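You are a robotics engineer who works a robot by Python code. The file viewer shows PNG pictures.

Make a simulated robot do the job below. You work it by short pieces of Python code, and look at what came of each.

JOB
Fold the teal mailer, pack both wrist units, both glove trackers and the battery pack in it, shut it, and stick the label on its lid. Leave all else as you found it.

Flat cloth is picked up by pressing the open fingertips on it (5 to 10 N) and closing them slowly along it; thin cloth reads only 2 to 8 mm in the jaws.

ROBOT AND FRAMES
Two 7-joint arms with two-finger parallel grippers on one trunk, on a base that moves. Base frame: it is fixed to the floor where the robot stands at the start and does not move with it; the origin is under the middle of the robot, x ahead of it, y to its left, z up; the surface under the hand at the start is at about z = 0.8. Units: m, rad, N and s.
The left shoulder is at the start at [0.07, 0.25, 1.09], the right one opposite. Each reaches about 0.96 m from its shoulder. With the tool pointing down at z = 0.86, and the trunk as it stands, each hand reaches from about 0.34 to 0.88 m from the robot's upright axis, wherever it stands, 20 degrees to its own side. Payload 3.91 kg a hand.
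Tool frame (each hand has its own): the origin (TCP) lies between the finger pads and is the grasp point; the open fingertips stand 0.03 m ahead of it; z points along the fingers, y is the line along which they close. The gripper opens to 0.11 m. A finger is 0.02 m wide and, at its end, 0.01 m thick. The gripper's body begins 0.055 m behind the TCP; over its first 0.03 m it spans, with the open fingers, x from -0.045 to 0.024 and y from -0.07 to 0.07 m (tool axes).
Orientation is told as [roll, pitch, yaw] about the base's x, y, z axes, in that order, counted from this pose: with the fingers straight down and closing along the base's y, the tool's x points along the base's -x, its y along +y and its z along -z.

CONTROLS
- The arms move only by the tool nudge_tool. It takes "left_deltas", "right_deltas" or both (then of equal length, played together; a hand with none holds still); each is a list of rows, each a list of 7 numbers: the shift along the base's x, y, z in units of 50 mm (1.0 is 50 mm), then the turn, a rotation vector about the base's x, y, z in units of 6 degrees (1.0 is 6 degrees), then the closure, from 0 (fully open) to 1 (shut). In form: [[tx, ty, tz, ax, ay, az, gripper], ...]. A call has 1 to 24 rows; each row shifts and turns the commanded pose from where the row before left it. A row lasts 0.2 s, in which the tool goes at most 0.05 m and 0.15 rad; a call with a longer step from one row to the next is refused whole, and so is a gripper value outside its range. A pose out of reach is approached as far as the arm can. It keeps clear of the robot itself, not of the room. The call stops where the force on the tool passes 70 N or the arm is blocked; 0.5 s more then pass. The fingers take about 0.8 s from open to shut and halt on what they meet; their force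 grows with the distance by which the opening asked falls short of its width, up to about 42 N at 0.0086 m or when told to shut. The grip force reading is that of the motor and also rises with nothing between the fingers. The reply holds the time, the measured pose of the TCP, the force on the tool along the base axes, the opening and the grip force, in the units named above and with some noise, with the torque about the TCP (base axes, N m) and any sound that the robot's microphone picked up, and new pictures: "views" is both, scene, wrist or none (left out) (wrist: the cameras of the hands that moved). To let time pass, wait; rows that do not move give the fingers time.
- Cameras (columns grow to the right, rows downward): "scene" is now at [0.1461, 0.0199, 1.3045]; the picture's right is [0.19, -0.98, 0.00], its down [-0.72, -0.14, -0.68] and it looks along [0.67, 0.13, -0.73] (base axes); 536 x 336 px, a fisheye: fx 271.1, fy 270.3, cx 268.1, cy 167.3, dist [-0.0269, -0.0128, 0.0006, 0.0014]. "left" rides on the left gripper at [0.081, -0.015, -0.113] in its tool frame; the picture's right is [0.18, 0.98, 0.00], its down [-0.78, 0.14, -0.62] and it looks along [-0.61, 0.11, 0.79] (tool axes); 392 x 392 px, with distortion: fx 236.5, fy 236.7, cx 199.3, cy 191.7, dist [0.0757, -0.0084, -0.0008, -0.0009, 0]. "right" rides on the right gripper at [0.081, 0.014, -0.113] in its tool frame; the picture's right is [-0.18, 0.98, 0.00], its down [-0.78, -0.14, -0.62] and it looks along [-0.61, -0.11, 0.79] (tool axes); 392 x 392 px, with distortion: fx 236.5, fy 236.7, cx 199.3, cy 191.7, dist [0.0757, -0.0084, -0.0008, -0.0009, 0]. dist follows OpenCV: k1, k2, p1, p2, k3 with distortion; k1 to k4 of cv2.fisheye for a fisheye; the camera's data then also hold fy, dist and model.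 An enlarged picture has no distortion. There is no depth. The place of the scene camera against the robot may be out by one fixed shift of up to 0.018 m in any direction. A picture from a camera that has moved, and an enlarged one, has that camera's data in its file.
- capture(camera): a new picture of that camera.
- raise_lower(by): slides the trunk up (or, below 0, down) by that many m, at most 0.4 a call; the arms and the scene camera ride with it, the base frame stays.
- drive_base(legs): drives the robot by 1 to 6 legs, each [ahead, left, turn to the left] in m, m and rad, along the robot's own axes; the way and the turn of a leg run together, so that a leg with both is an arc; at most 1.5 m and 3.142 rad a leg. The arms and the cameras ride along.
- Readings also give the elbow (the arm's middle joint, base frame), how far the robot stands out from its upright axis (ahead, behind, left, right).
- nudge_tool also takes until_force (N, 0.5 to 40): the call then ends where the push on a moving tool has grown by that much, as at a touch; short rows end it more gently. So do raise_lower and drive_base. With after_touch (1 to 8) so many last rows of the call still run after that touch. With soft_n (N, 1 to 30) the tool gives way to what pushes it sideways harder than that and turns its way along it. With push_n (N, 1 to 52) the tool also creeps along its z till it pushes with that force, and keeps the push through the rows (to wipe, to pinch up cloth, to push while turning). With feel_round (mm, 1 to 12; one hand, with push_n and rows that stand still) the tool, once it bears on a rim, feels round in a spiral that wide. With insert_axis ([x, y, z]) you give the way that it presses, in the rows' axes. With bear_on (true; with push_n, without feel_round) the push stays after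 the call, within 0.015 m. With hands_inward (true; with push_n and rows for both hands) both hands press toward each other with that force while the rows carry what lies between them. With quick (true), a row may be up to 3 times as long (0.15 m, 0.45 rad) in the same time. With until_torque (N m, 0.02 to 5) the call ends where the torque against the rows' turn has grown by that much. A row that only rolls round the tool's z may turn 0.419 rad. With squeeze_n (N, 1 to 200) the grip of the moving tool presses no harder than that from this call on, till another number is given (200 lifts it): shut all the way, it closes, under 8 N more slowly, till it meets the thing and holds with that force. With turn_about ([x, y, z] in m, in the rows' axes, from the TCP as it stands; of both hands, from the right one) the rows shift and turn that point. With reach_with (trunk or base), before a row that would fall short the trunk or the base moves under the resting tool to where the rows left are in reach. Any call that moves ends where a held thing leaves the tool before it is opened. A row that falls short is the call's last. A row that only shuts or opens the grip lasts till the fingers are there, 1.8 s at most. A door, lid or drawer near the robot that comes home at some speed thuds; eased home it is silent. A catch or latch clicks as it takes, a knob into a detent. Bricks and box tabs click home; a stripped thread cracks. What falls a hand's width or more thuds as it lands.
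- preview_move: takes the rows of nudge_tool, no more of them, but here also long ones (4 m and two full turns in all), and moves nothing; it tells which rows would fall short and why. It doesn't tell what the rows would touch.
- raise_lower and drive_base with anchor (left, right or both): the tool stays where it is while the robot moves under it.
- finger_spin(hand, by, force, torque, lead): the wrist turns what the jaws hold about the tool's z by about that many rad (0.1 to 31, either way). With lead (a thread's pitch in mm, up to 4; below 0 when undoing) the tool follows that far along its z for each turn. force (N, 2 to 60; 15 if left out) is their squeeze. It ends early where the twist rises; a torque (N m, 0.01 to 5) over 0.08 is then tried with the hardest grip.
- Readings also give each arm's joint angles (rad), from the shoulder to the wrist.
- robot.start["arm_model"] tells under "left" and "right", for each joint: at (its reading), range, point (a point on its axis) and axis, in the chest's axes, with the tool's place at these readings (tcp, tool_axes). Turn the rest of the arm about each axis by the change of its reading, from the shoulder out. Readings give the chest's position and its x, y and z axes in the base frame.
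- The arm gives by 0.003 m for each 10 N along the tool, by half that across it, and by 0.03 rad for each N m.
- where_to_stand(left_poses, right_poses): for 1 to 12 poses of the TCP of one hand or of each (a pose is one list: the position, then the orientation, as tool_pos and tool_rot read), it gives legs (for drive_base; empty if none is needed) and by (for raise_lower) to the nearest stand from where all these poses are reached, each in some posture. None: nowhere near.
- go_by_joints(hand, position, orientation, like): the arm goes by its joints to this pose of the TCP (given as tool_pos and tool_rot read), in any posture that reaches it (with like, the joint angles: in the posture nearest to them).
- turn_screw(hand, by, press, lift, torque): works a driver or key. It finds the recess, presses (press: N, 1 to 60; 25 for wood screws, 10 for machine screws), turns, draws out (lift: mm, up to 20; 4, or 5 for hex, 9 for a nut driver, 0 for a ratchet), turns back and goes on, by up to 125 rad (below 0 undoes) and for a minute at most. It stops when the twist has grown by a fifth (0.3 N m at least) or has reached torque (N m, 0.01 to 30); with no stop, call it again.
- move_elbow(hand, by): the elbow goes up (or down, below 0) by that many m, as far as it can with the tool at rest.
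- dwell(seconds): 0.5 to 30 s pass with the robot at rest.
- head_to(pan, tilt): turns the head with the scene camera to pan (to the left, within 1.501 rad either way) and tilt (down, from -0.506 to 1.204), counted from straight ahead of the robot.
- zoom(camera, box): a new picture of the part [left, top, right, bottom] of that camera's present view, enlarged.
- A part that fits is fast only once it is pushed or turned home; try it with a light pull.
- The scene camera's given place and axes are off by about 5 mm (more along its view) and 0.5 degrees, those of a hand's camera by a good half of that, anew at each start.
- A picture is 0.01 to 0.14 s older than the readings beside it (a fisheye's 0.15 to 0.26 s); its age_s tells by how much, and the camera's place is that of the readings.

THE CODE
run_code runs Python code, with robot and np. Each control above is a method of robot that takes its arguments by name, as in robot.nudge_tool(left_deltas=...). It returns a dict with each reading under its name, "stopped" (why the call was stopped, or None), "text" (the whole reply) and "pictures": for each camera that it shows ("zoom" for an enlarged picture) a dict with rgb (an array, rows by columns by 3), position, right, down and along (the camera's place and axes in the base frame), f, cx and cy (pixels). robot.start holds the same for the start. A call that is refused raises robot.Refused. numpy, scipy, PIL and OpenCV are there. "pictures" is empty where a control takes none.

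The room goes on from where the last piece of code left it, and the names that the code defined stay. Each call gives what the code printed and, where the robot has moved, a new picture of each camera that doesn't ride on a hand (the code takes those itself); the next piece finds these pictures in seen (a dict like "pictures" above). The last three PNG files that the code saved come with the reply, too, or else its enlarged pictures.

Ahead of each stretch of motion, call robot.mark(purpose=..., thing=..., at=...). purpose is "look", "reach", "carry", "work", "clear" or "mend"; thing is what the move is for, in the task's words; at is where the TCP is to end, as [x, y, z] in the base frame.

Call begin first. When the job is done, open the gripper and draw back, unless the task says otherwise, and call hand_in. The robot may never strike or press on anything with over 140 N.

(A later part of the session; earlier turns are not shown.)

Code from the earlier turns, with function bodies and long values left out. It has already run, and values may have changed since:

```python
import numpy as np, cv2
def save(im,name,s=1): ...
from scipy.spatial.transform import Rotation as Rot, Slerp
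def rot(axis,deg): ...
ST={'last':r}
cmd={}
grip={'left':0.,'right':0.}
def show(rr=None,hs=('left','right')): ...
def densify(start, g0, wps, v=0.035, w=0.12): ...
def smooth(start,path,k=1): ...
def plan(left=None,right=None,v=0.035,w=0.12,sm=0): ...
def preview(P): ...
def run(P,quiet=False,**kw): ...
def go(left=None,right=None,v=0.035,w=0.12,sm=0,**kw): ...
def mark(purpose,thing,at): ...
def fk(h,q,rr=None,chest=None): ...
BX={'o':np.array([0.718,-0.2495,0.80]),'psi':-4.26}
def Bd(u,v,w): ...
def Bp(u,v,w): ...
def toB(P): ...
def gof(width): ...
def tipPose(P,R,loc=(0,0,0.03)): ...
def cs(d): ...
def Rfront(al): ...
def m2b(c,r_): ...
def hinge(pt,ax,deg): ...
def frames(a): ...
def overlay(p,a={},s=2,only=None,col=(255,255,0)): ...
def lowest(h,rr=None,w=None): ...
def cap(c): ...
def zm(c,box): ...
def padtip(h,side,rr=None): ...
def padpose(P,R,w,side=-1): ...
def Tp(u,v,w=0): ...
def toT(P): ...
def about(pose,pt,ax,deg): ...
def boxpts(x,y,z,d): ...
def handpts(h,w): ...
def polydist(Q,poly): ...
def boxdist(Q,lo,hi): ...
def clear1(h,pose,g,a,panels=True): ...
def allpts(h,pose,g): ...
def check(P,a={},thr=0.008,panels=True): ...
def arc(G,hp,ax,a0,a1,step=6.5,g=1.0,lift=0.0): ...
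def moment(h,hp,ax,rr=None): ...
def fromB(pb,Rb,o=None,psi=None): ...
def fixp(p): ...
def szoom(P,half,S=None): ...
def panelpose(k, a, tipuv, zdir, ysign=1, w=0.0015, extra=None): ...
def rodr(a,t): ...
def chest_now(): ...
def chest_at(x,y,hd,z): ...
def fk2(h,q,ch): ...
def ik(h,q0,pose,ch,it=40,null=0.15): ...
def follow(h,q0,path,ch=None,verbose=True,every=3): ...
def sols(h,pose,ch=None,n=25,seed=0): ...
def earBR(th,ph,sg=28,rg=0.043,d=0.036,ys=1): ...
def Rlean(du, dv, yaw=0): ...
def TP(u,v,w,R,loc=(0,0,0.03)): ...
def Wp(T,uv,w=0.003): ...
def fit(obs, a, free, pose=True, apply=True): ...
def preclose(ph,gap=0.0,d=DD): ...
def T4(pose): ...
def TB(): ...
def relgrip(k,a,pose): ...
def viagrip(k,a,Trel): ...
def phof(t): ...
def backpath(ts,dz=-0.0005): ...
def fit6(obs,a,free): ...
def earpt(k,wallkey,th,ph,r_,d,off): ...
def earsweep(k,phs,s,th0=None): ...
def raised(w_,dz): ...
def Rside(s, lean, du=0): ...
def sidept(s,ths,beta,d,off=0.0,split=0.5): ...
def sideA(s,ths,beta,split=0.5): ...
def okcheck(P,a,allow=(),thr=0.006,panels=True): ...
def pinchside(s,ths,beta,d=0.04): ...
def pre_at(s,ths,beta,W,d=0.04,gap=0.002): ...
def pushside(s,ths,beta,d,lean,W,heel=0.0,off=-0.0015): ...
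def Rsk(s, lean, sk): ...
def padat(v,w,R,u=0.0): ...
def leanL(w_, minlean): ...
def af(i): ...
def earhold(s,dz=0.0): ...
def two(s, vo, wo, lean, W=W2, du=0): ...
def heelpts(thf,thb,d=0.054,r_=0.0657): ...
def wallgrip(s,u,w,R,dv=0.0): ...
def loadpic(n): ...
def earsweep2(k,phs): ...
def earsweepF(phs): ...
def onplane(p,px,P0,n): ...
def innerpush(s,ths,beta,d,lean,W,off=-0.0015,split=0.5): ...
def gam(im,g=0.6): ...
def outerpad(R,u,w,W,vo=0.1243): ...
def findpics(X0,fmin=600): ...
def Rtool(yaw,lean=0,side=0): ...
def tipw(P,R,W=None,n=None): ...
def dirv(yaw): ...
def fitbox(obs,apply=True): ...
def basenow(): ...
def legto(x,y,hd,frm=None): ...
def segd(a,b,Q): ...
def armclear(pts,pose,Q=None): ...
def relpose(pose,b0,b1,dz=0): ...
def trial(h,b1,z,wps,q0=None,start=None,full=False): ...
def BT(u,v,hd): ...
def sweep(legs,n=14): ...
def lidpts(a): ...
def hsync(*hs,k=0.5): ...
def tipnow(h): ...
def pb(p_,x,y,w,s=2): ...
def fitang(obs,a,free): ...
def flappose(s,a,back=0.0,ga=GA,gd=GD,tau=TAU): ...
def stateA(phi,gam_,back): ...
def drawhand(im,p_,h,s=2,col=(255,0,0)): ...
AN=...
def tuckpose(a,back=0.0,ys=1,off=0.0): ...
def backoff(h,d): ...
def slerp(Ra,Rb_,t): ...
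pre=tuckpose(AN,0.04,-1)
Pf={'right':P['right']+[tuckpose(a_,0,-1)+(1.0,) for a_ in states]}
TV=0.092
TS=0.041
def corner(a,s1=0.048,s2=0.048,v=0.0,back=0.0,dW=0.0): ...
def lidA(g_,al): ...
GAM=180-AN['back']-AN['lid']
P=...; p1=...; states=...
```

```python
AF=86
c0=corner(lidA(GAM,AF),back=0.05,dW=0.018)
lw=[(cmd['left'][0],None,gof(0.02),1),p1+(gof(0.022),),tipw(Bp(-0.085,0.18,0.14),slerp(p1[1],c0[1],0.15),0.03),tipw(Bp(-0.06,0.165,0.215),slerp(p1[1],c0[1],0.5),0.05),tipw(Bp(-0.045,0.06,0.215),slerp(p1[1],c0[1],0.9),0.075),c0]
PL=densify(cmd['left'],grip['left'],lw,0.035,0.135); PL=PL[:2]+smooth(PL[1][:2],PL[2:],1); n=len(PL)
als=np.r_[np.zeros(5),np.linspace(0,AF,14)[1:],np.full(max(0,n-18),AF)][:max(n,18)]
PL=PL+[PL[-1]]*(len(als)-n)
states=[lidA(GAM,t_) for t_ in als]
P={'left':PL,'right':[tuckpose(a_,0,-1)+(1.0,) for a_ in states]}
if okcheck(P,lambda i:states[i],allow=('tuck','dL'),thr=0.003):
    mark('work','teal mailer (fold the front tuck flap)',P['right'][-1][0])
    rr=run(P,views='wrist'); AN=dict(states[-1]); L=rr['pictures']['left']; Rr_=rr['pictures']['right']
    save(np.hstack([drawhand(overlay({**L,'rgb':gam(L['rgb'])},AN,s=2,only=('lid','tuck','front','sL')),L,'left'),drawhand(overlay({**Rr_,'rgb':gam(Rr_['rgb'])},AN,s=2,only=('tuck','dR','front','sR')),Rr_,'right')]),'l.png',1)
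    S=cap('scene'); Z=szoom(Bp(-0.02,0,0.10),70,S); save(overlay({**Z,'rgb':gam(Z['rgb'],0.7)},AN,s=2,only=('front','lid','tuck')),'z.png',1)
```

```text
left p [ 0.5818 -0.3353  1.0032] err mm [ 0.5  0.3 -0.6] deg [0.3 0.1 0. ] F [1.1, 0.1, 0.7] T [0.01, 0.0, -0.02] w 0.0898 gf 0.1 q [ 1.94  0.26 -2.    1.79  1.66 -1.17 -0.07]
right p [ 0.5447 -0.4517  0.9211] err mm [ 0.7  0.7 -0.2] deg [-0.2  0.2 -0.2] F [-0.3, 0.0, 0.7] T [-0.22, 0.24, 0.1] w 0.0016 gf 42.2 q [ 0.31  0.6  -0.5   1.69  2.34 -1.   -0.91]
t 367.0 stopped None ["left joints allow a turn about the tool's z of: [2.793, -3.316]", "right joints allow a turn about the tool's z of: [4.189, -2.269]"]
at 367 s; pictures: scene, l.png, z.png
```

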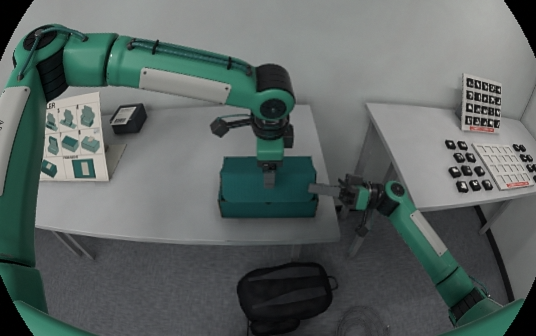

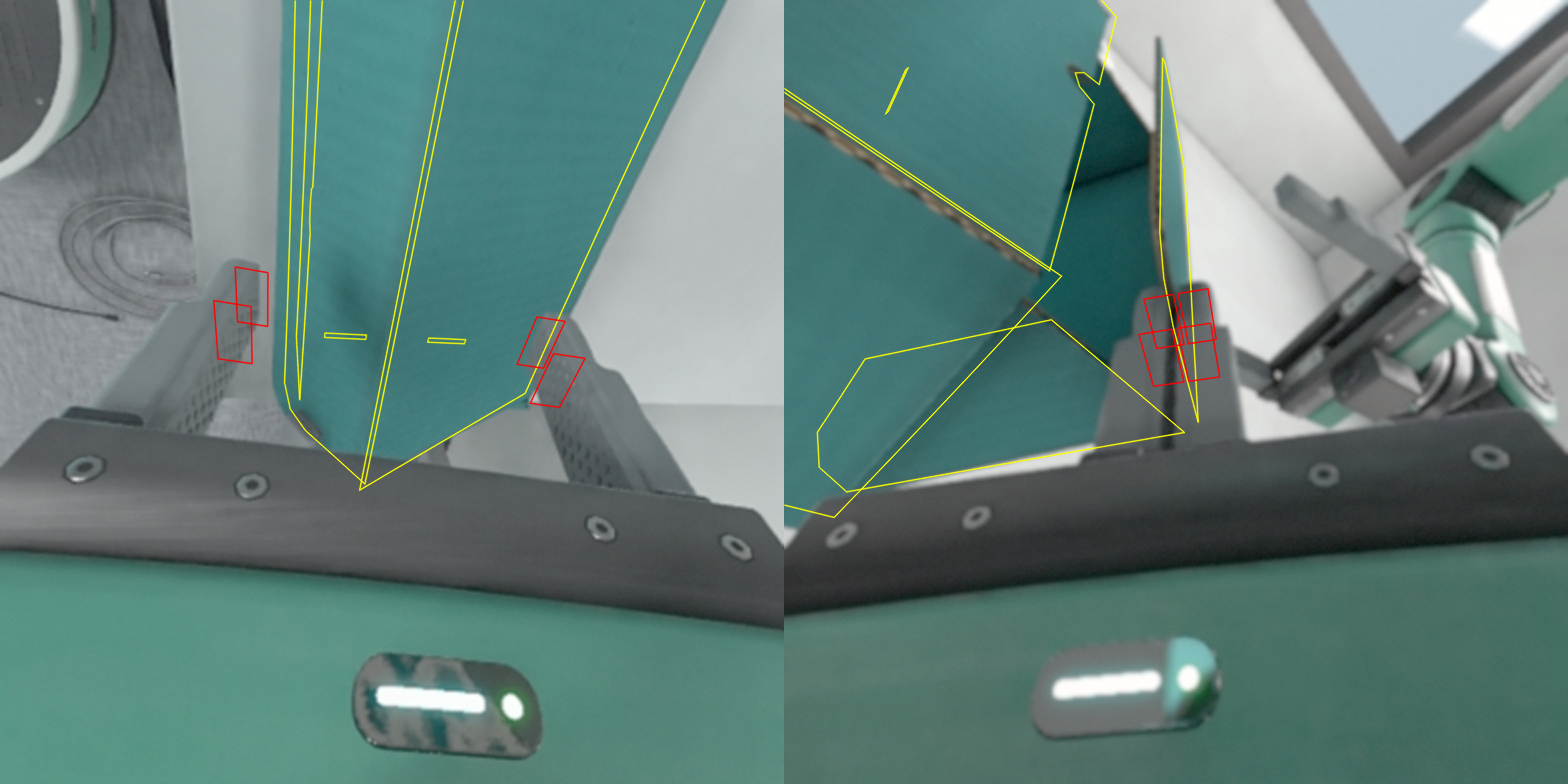

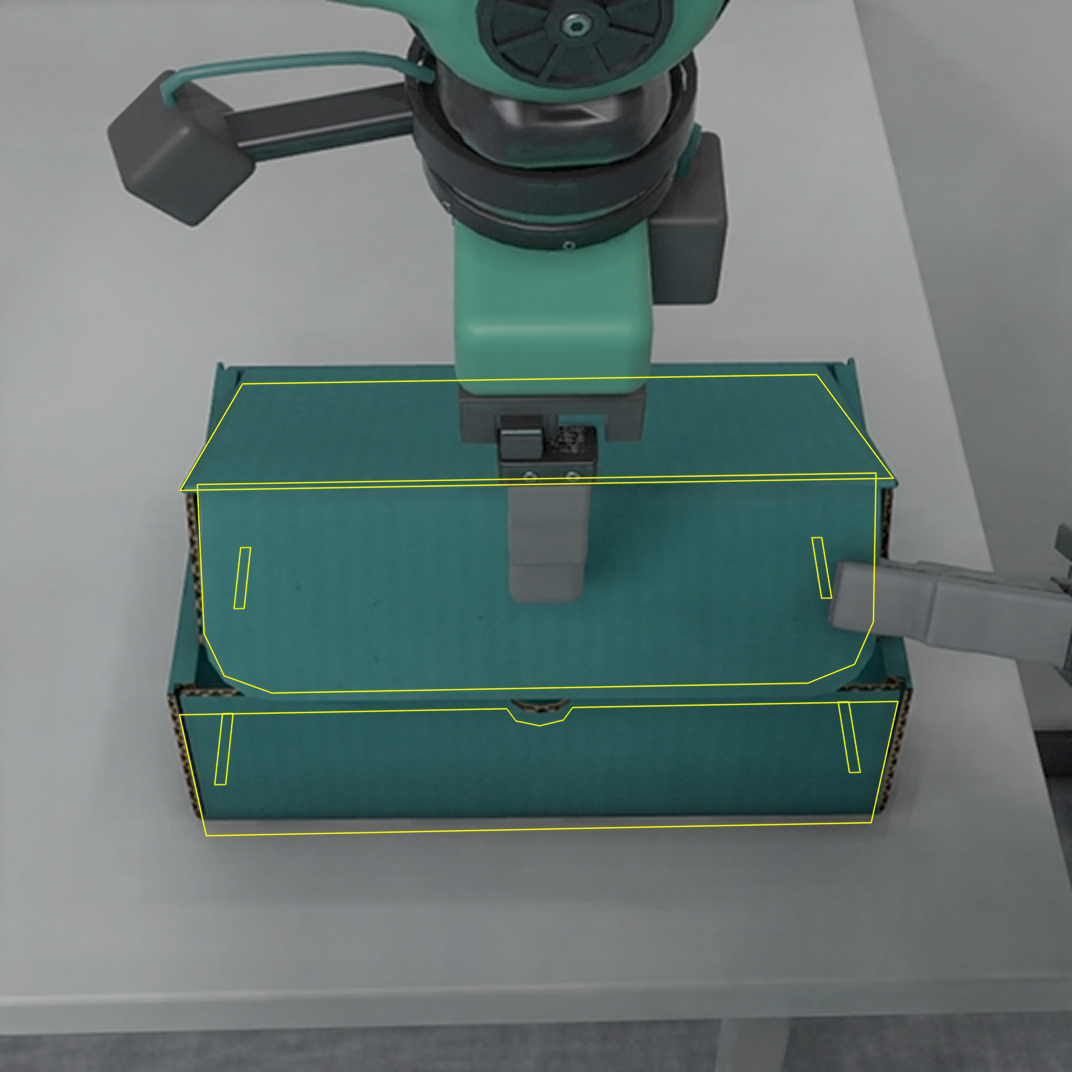

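```python
fitbox([(Z,(-.0798,.1235,.0757),(173,697),2),(Z,(-.0798,-.1227,.0757),(908,690),2),(Z,(-.0798,.1227,.002),(198,819),2),(Z,(-.0798,-.1227,.002),(883,811),2),(Z,(.0798,.1235,.078),(220,364),2),(Z,(.0798,-.1227,.078),(851,359),2)])
A_t=fitang([(Z,'lid',(0.3075,0.1135,0.003),(186,491),2),(Z,'lid',(0.3075,-0.1135,0.003),(897,484),2)],AN,['lid'])
g_=180-A_t['back']-A_t['lid']; A_t['tuck']=AN['tuck']+(g_-GAM); print('gamma',g_,'alpha',A_t['tuck'])
print('right tip on tuck',np.round((np.linalg.inv(TB()@frames(A_t)['tuck'])@np.r_[tipnow('right'),1])[:3],4),'nominal',0.3075+TS-0.003,-TV,0.0015)
Rz=zm('right',[110,0,260,220]) ; save(gam(Rz['rgb']),'r.png',2)
save(np.hstack([drawhand(overlay({**L,'rgb':gam(L['rgb'])},A_t,s=2,only=('lid','tuck','front','sL')),L,'left'),drawhand(overlay({**Rr_,'rgb':gam(Rr_['rgb'])},A_t,s=2,only=('tuck','dR','front','sR')),Rr_,'right')]),'l.png',1)
save(overlay({**Z,'rgb':gam(Z['rgb'],0.7)},A_t,s=2,only=('front','lid','tuck')),'z.png',1)
```

```text
shift [ 5.98 -3.03 -0.64] res [ 0.   0.2 -0.4  0.2  2.3  0.3 -1.6  0.9  0.2 -0.5 -0.6 -0.6]
{'o': array([ 0.64587414, -0.34932409,  0.8       ]), 'psi': -10.942737321946733}
{'lid': np.float64(61.1)} res [-1.6 -0.1  0.7  0.3]
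gamma 29.391985832342307 alpha 83.67206574447843
right tip on tuck [ 0.3423 -0.0901 -0.0027] nominal 0.3455 -0.092 0.0015
at 367 s; pictures: r.png, l.png, z.png
```

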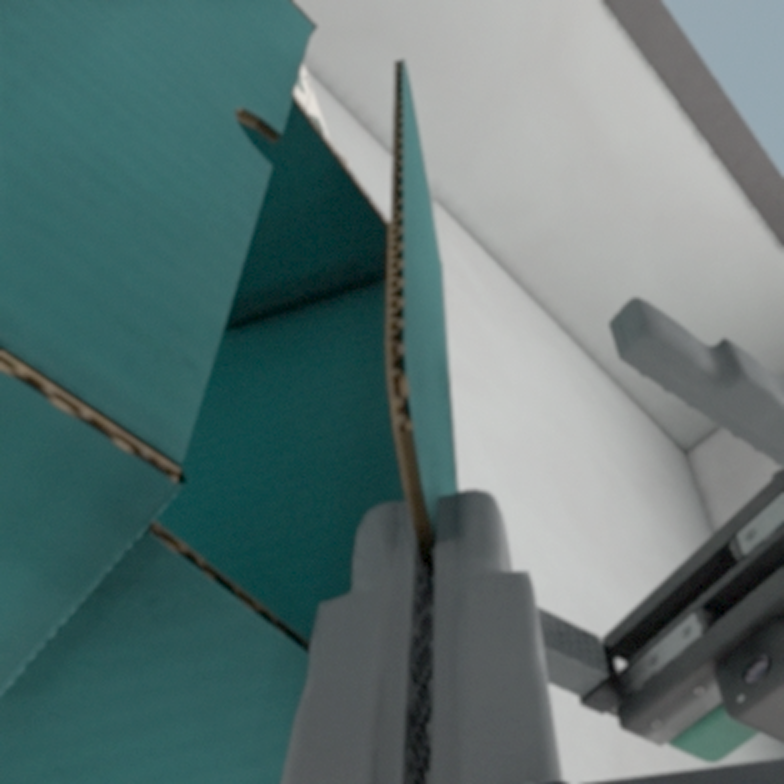

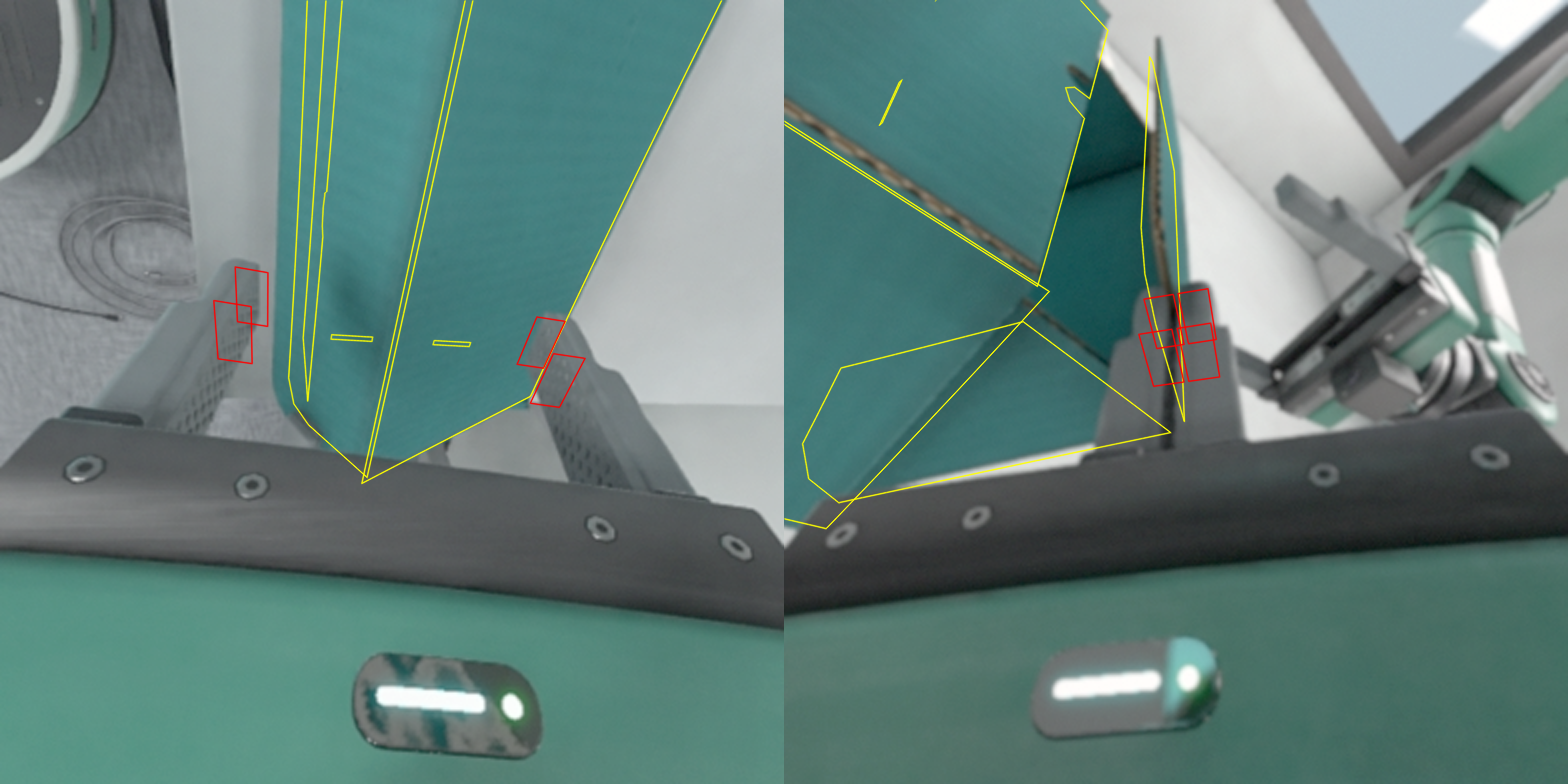

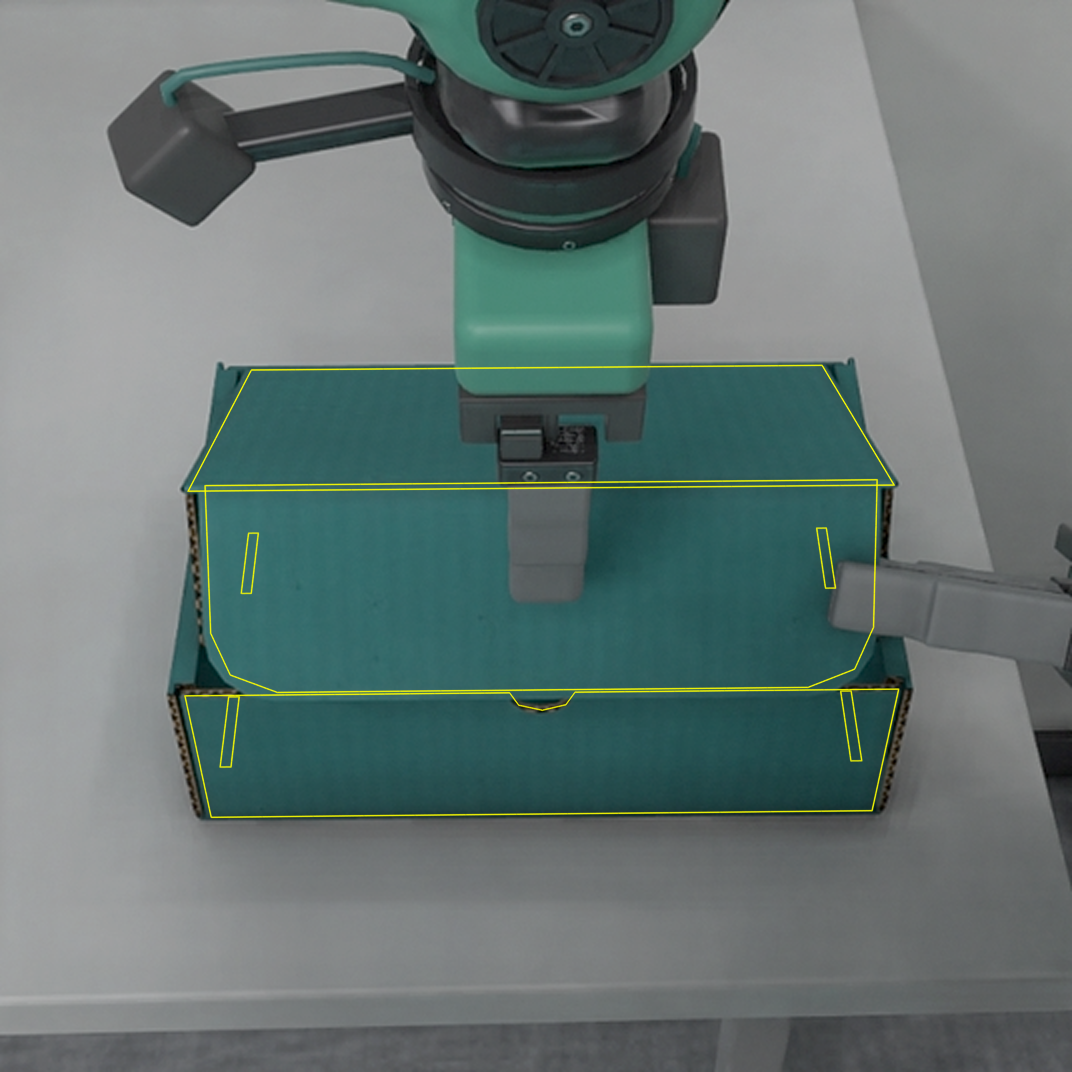

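```python
BX['o']=BX['o']+Bd(-0.0035,0.001,0); GAM=30.4; AL0=84.8; AN=lidA(GAM,AL0)
print('right tip on tuck',np.round((np.linalg.inv(TB()@frames(AN)['tuck'])@np.r_[tipnow('right'),1])[:3],4))
hsync()
c1=corner(AN,dW=0.0)
PL=[corner(AN,back=0.028,dW=0.012),corner(AN,back=0.008,dW=0.006),c1,c1,c1,c1,c1]+[corner(lidA(GAM,t_)) for t_ in (94,102,110)]
pr=cmd['right']; nrm=pr[1][:,1]*np.sign(pr[1][:,1]@Bd(-1,0,1))
r1=(pr[0]+0.004*nrm,pr[1]); r2=(r1[0]-0.03*pr[1][:,2],pr[1]); r3=(r1[0]-0.055*pr[1][:,2]+[0,0,0.005],pr[1])
PR=[pr+(1.0,)]*4+[r1+(gof(0.016),),r1+(gof(0.016),),r2+(gof(0.016),),r3+(gof(0.016),)]+[r3+(gof(0.016),)]*2
P={'left':PL,'right':PR}; states=[AN]*7+[lidA(GAM,t_) for t_ in (94,102,110)]
print([round(0.11*(1-q[2]),4) for q in PL]); check(P,lambda i:states[i],thr=0.012)
if okcheck(P,lambda i:states[i],allow=('tuck','lid','dR'),thr=0.004):
    mark('work','teal mailer (tuck the front flap in)',corner(lidA(21,110))[0])
    rr=run(P,views='wrist',squeeze_n=200); AN=dict(states[-1]); L=rr['pictures']['left']; Rr_=rr['pictures']['right']
    save(np.hstack([drawhand(overlay({**L,'rgb':gam(L['rgb'])},AN,s=2,only=('lid','tuck','front')),L,'left'),overlay({**Rr_,'rgb':gam(Rr_['rgb'])},AN,s=2,only=('tuck','front'))]),'l.png',1)
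    S=cap('scene'); Z=szoom(Bp(-0.02,0,0.10),70,S); save(gam(Z['rgb'],0.7),'z.png',2)
    Rz=zm('right',[110,0,260,220]) ; save(gam(Rz['rgb']),'r.png',2)
```

```text
right tip on tuck [ 3.43e-01 -9.11e-02  3.00e-04]
[0.0849, 0.0789, 0.0729, 0.0729, 0.0729, 0.0729, 0.0729, 0.0677, 0.0627, 0.0575]
check 10 rows
   ('right', 'f+', 'tuck') [(0, 0), (1, 0), (2, 0), (3, 0), (4, 12), (5, 12)]
   ('right', 'f-', 'tuck') [(0, 0), (1, 0), (2, 0), (3, 0), (4, 2), (5, 2)]
   ('right', 'f-', 'dR') ((0, 4), '..', (4, 1), '..', (6, 11))
   ('left', 'f+', 'lid') ((1, 8), '..', (2, 0), '..', (9, 0))
   ('left', 'f-', 'tuck') ((1, 8), '..', (2, 0), '..', (9, 0))
left p [ 0.5948 -0.3381  0.9461] err mm [-0.3  0.4  0.4] deg [ 0.1 -0.1  0. ] F [-1.5, 0.7, 1.1] T [0.01, 0.06, -0.02] w 0.0571 gf 0.1 q [ 1.9   0.21 -2.13  1.86  1.27 -1.06  0.2 ]
right p [ 0.5259 -0.5057  0.9204] err mm [-0.  -2.  -0.5] deg [-0.1  0.1 -0.3] F [-0.3, 0.1, -0.2] T [0.0, 0.04, 0.0] w 0.0158 gf 0.0 q [ 0.26  0.68 -0.42  1.67  2.41 -1.09 -0.94]
t 369.6 stopped None ["left joints allow a turn about the tool's z of: [3.316, -3.665]", "right joints allow a turn about the tool's z of: [4.189, -2.269]"]
at 370 s; pictures: scene, l.png, z.png, r.png
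```

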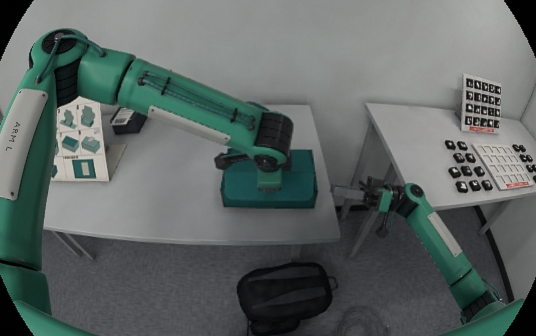

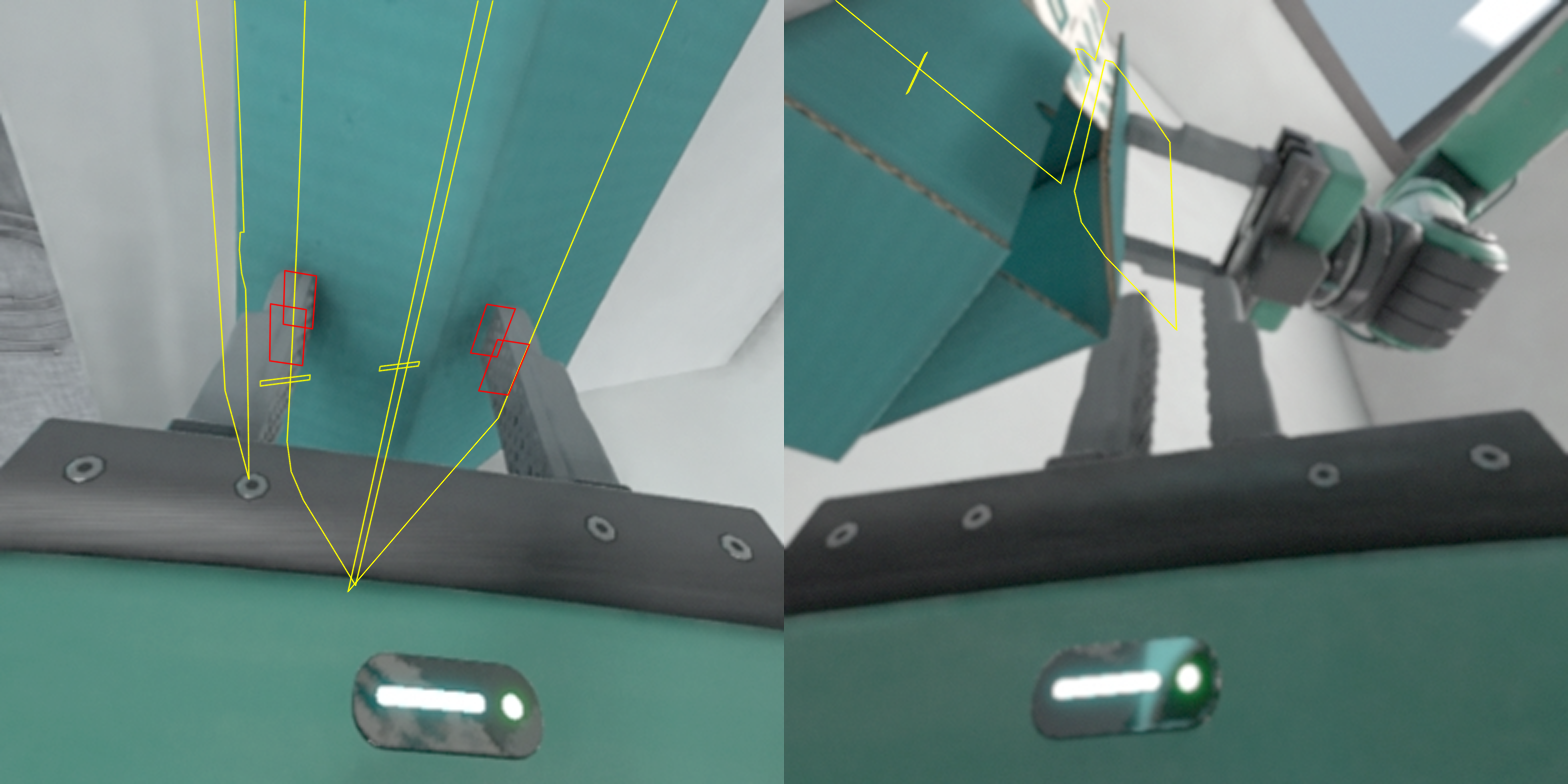

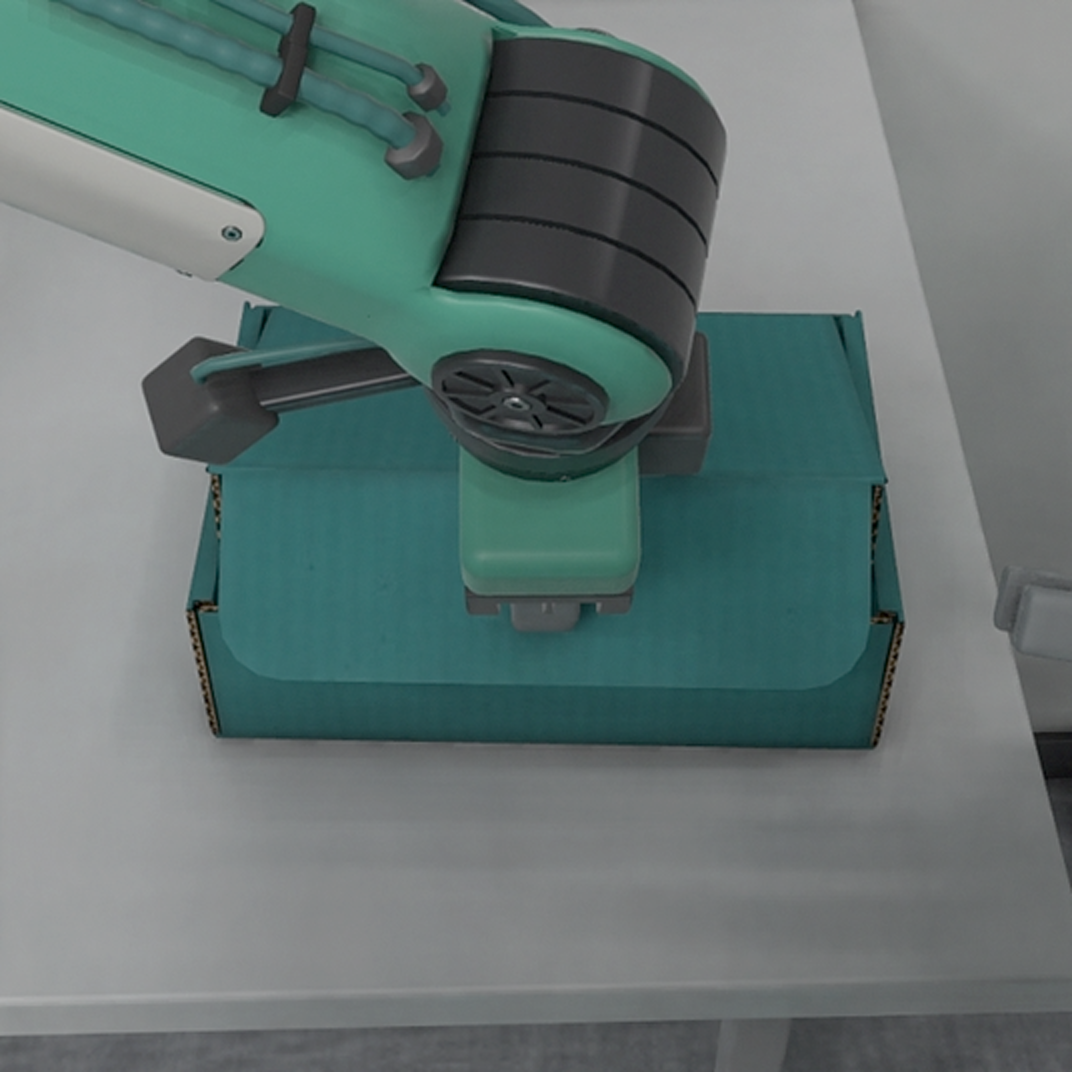

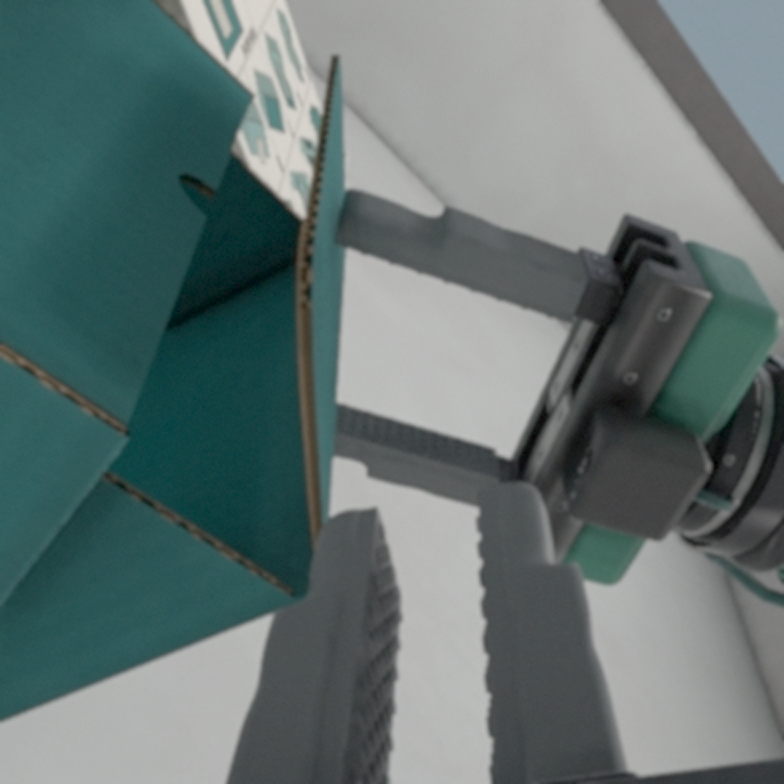

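```python
fitbox([(Z,(-.0798,.1235,.0757),(192,612),2),(Z,(-.0798,-.1227,.0757),(901,623),2),(Z,(-.0798,.1227,.002),(217,736),2),(Z,(-.0798,-.1227,.002),(877,746),2),(Z,(.0798,.1235,.078),(248,304),2),(Z,(.0798,-.1227,.078),(858,311),2)])
A_t=fitang([(Z,'lid',(0.3075,0.1135,0.003),(210,470),2),(Z,'lid',(0.3075,-0.1135,0.003),(885,482),2),(Z,'tuck',(0.376,0.086,0.0),(283,682),2),(Z,'tuck',(0.376,-0.086,0.0),(806,688),2)],{**AN,'tuck':70},['lid','tuck'])
print('gamma',180-A_t['back']-A_t['lid'])
BX['o']=BX['o']+Bd(-0.0035,0.001,0)
for sg,k in ((1,'lid'),(-1,'tuck')): print(k,np.round((np.linalg.inv(TB()@frames(A_t)[k])@np.r_[padtip('left',sg),1])[:3],4))
print('tuck tip',np.round(toB(Wp(frames(A_t)['tuck'],(0.376,0),0.0015)),4),'box in T',np.round(toT(BX['o']),3))
save(np.hstack([drawhand(overlay({**L,'rgb':gam(L['rgb'])},A_t,s=2,only=('lid','tuck','front')),L,'left'),overlay({**Rr_,'rgb':gam(Rr_['rgb'])},A_t,s=2,only=('tuck','front','dR','sR'))]),'l.png',1)
print(ST['last']['right_elbow'],ST['last']['left_elbow'])
```

```text
shift [ 34.77 -12.94  -1.79] res [ 0.2  0.5 -0.2  0.2  1.3  0.5 -1.3  0.7 -0.1 -1.1 -0.  -0.8]
{'o': array([ 0.67739744, -0.36062171,  0.8       ]), 'psi': -12.732151758480903}
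{'lid': np.float64(69.6), 'tuck': np.float64(58.5)} res [-0.6  2.2  1.9  0.9  0.5 -2.   0.5 -1. ]
gamma 20.929656590092975
lid [ 0.2895  0.004  -0.0056]
tuck [3.477e-01 2.400e-03 3.000e-04]
tuck tip [-0.1172  0.      0.0887] box in T [0.177 0.178 0.   ]
[0.1023, -0.7389, 0.8876] [0.538, -0.0027, 1.3061]
at 370 s; pictures: l.png
```

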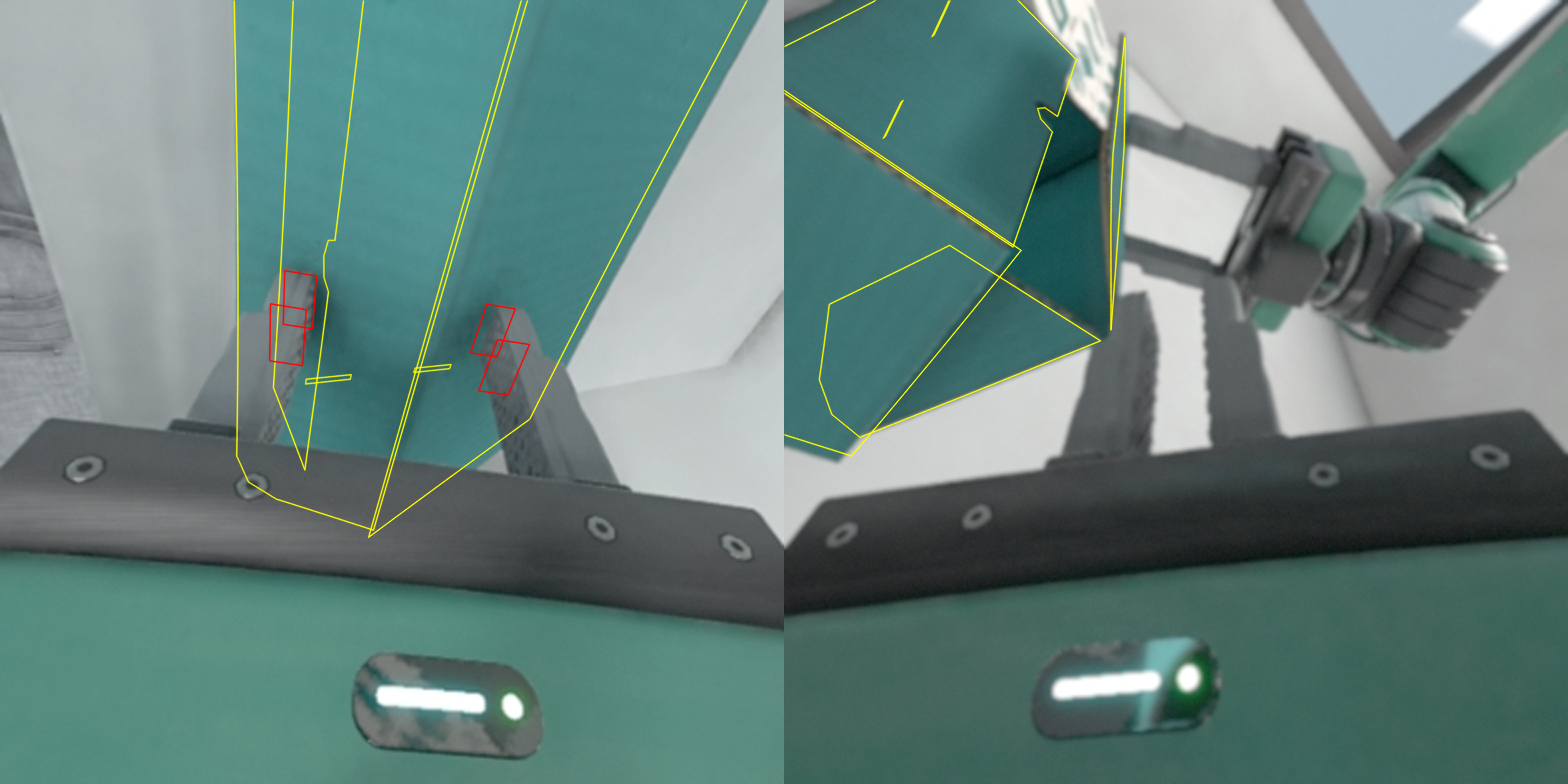

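```python
AN=dict(A_t); hsync()
Rk=Rtool(BX['psi']+90,8)
r0=cmd['right']
rw=[tipw(Bp(-0.07,-0.19,0.15),slerp(r0[1],Rk,0.25),0.008),tipw(Bp(0.05,-0.17,0.15),slerp(r0[1],Rk,0.7),0.0),tipw(Bp(0.115,-0.07,0.11),Rk,0.0),tipw(Bp(0.104,-0.025,0.07),Rk,0.0),tipw(Bp(0.0935,-0.02,0.061),Rk,0.0)]
P=plan(right=rw,v=0.035,w=0.13,sm=1)
o=follow('right',ST['last']['right_joint angles'],P['right'],every=4); print('ext',np.linalg.norm(o[-1][2][5]-o[-1][2][1]))
check(P,AN,thr=0.015)
if okcheck(P,AN,allow=('back','lid'),thr=0.008):
    mark('mend','teal mailer (backstop behind the box)',P['right'][-1][0])
    rr=run(P,views='both'); show(hs=('left',)); Rr_=rr['pictures']['right']
    save(drawhand(overlay({**Rr_,'rgb':gam(Rr_['rgb'])},AN,s=2,only=('lid','back','sR')),Rr_,'right'),'r.png',1)
    S=cap('scene'); Z=szoom(Bp(-0.02,0,0.10),70,S); save(overlay({**Z,'rgb':gam(Z['rgb'],0.7)},AN,s=2,only=('front','lid','tuck')),'z.png',1)
```

```text
0 [ 0.33  0.71 -0.44  1.65  2.34 -1.13 -0.89] err 0.000 elbow [ 0.12 -0.75  0.9 ] wrist [ 0.49 -0.7   0.92]
4 [ 0.64  0.74 -0.53  1.55  2.04 -1.36 -0.77] err 0.000 elbow [ 0.19 -0.78  0.96] wrist [ 0.55 -0.73  1.03]
8 [ 1.04  0.62 -0.83  1.31  1.72 -1.54 -0.81] err 0.000 elbow [ 0.3  -0.76  1.03] wrist [ 0.65 -0.68  1.11]
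12 [ 1.31  0.32 -1.2   1.02  1.43 -1.55 -0.87] err 0.000 elbow [ 0.4  -0.67  1.1 ] wrist [ 0.74 -0.53  1.13]
16 [ 1.31  0.15 -1.35  0.91  1.36 -1.46 -0.82] err 0.000 elbow [ 0.43 -0.6   1.09] wrist [ 0.75 -0.43  1.08]
ext 0.7094508015894883
check 17 rows
   ('right', 'f+', 'back') [(15, 11), (16, 2)]
   ('right', 'f+', 'lid') [(15, 11), (16, 2)]
   ('right', 'f-', 'back') [(16, 12)]
   ('right', 'f-', 'lid') [(16, 12)]
right p [ 0.7581 -0.4021  0.8904] err mm [-2.   1.  -0.3] deg [0.2 0.1 0.2] F [0.1, 1.1, 0.2] T [0.01, 0.01, 0.01] w 0.0001 gf 32.3 q [ 1.26  0.15 -1.24  0.94  1.27 -1.51 -0.82]
t 373.4 stopped None ["right joints allow a turn about the tool's z of: [4.014, -2.094]"]
left p [ 0.5939 -0.3375  0.9469] err mm [-1.   0.8  1. ] deg [-0.1 -0.   0. ] F [-1.2, -0.3, 2.3] T [-0.06, 0.06, -0.03] w 0.0571 gf 0.3 q [ 1.9   0.21 -2.12  1.87  1.28 -1.07  0.21]
t 373.4 stopped None ["right joints allow a turn about the tool's z of: [4.014, -2.094]"]
at 373 s; pictures: scene, r.png, z.png
```

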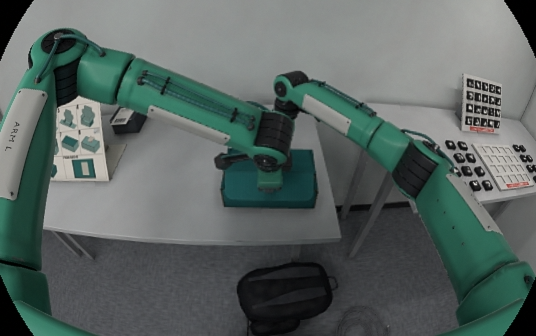

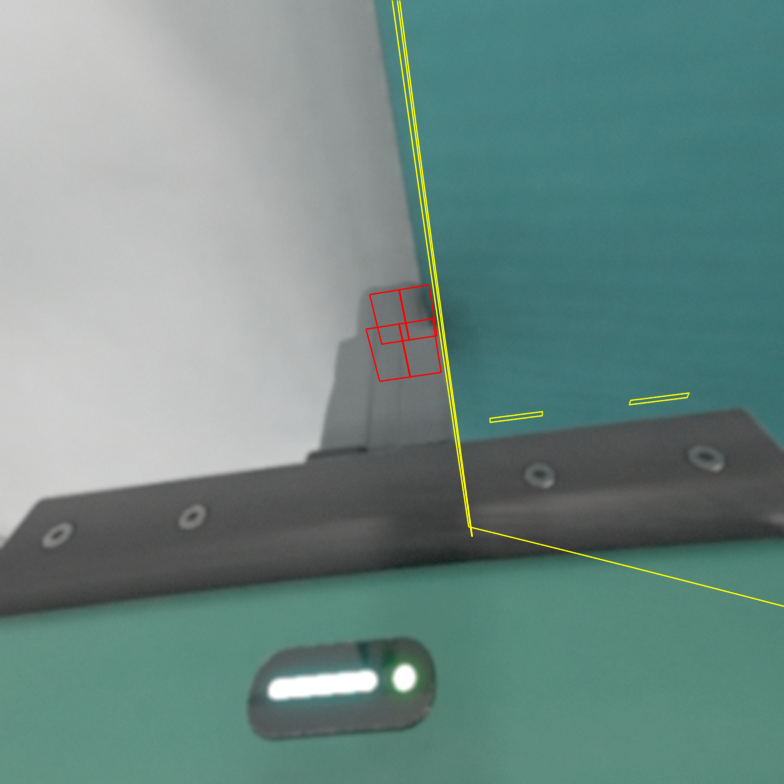

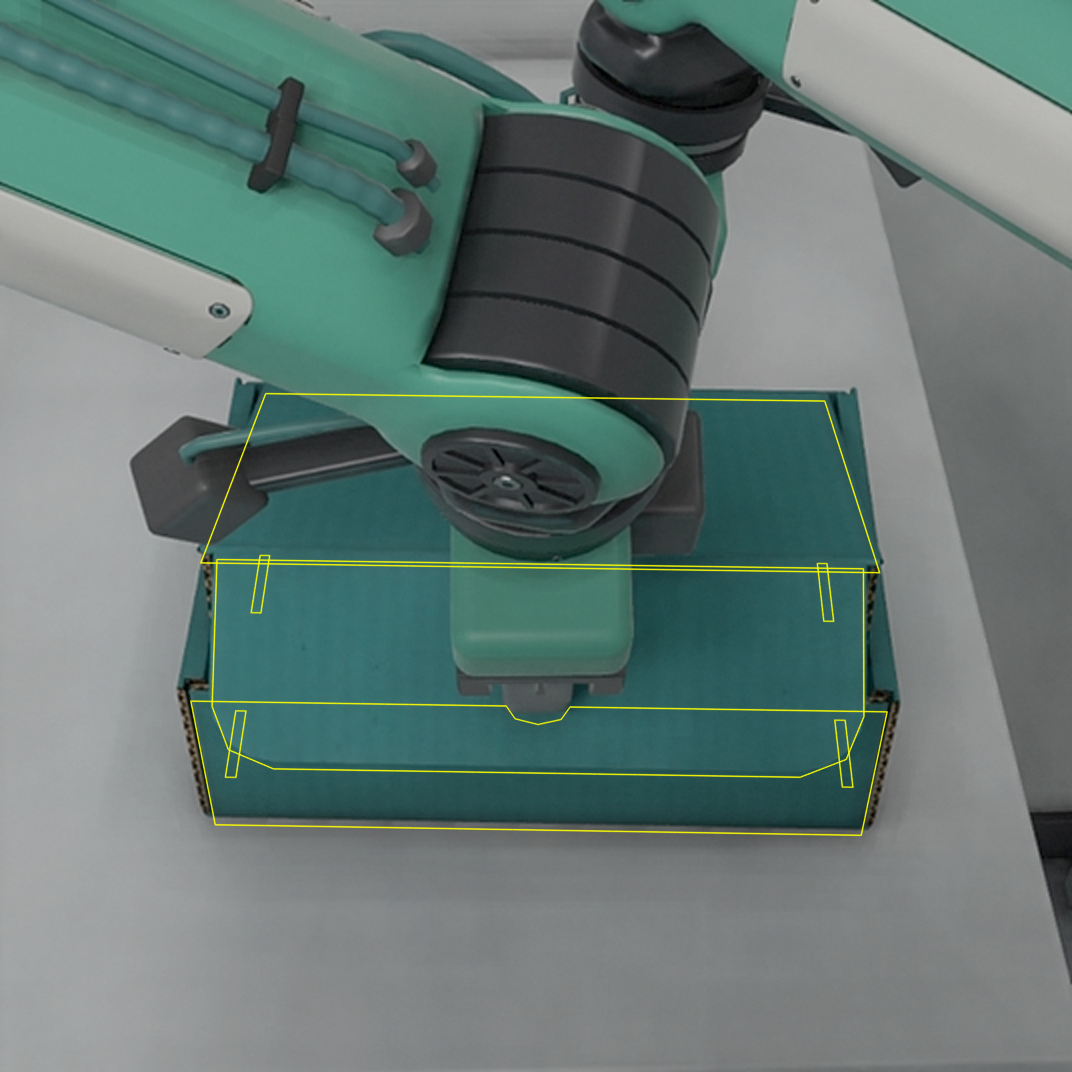

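```python
WL=0.0575; SC=0.040
def frontpush(g_,al,lean,s=SC,W=WL):
    R_=Rtool(BX['psi']-90,0); R_=rot(Bd(0,1,0),-lean)@R_
    C_p=Wp(frames(lidA(g_,al))['tuck'],(0.3075+s,0.002),0.0)
    return (tipPose(C_p,R_,(0,-W/2,0.03)),R_,gof(W))
lean0=np.degrees(np.arccos(-cmd['left'][1][2,2])); n0=frontpush(20.9,58.5,lean0); offL=cmd['left'][0]-n0[0]; print(lean0,np.round(rot([0,0,1],-BX['psi'])@offL,4))
seq=[(22.5,65,25),(24.5,72,26),(26.5,80,27),(28.5,88,28),(30,96,29),(30.5,103,30),(30,109,31),(29,115,31)]
PL=[frontpush(*q) for q in seq]; states=[lidA(q[0],q[1]) for q in seq]
for q,a_ in zip(PL,states): print(np.round(toB(q[0]),4),'tuck tip',np.round(toB(Wp(frames(a_)['tuck'],(0.376,0),0.0))[[0,2]],4))
P={'left':PL}; check(P,lambda i:states[i],thr=0.012)
if okcheck(P,lambda i:states[i],allow=('tuck','lid'),thr=0.004):
    mark('work','teal mailer (tuck the front flap in)',frontpush(18,110,31)[0])
    rr=run(P,views='wrist'); show(hs=('right',)); AN=lidA(29,109); L=rr['pictures']['left']
    save(drawhand(overlay({**L,'rgb':gam(L['rgb'])},AN,s=2,only=('lid','tuck','front')),L,'left'),'l.png',1)
    S=cap('scene'); Z=szoom(Bp(-0.02,0,0.10),70,S); save(gam(Z['rgb'],0.7),'z.png',2)
```

```text
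24.618643895316442 [ 0.0001  0.0006 -0.0006]
[-0.0785  0.002   0.1479] tuck tip [-0.1129  0.0893]
[-0.0747  0.002   0.1504] tuck tip [-0.1066  0.0899]
[-0.0699  0.002   0.1527] tuck tip [-0.0989  0.09  ]
[-0.0647  0.002   0.1552] tuck tip [-0.0905  0.0907]
[-0.0595  0.002   0.1567] tuck tip [-0.0817  0.0905]
[-0.0554  0.002   0.1563] tuck tip [-0.0738  0.0887]
[-0.0524  0.002   0.154 ] tuck tip [-0.067   0.0855]
[-0.0489  0.002   0.1508] tuck tip [-0.0601  0.0819]
check 8 rows
   ('left', 'f+', 'lid') ((0, 5), '..', (0, 5), '..', (7, 11))
   ('left', 'f-', 'tuck') ((0, 0), '..', (0, 0), '..', (7, 0))
   hands [(6, 27), (7, 24)]
left p [ 0.6262 -0.3445  0.9509] err mm [-0.7  1.6  0.1] deg [ 0.3  0.2 -0.1] F [-5.1, 1.8, 2.9] T [0.07, 0.21, -0.01] w 0.0575 gf 1.3 q [ 1.9   0.2  -2.14  1.82  1.16 -1.05  0.2 ]
t 375.2 stopped None ["left joints allow a turn about the tool's z of: [3.316, -4.014]"]
right p [ 0.7605 -0.4022  0.8912] err mm [0.4 0.9 0.5] deg [0.2 0.  0.2] F [3.8, -1.2, -0.6] T [-0.05, -0.09, 0.01] w 0.0001 gf 32.1 q [ 1.27  0.15 -1.24  0.94  1.26 -1.51 -0.83]
t 375.2 stopped None ["left joints allow a turn about the tool's z of: [3.316, -4.014]"]
at 375 s; pictures: scene, l.png, z.png
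```

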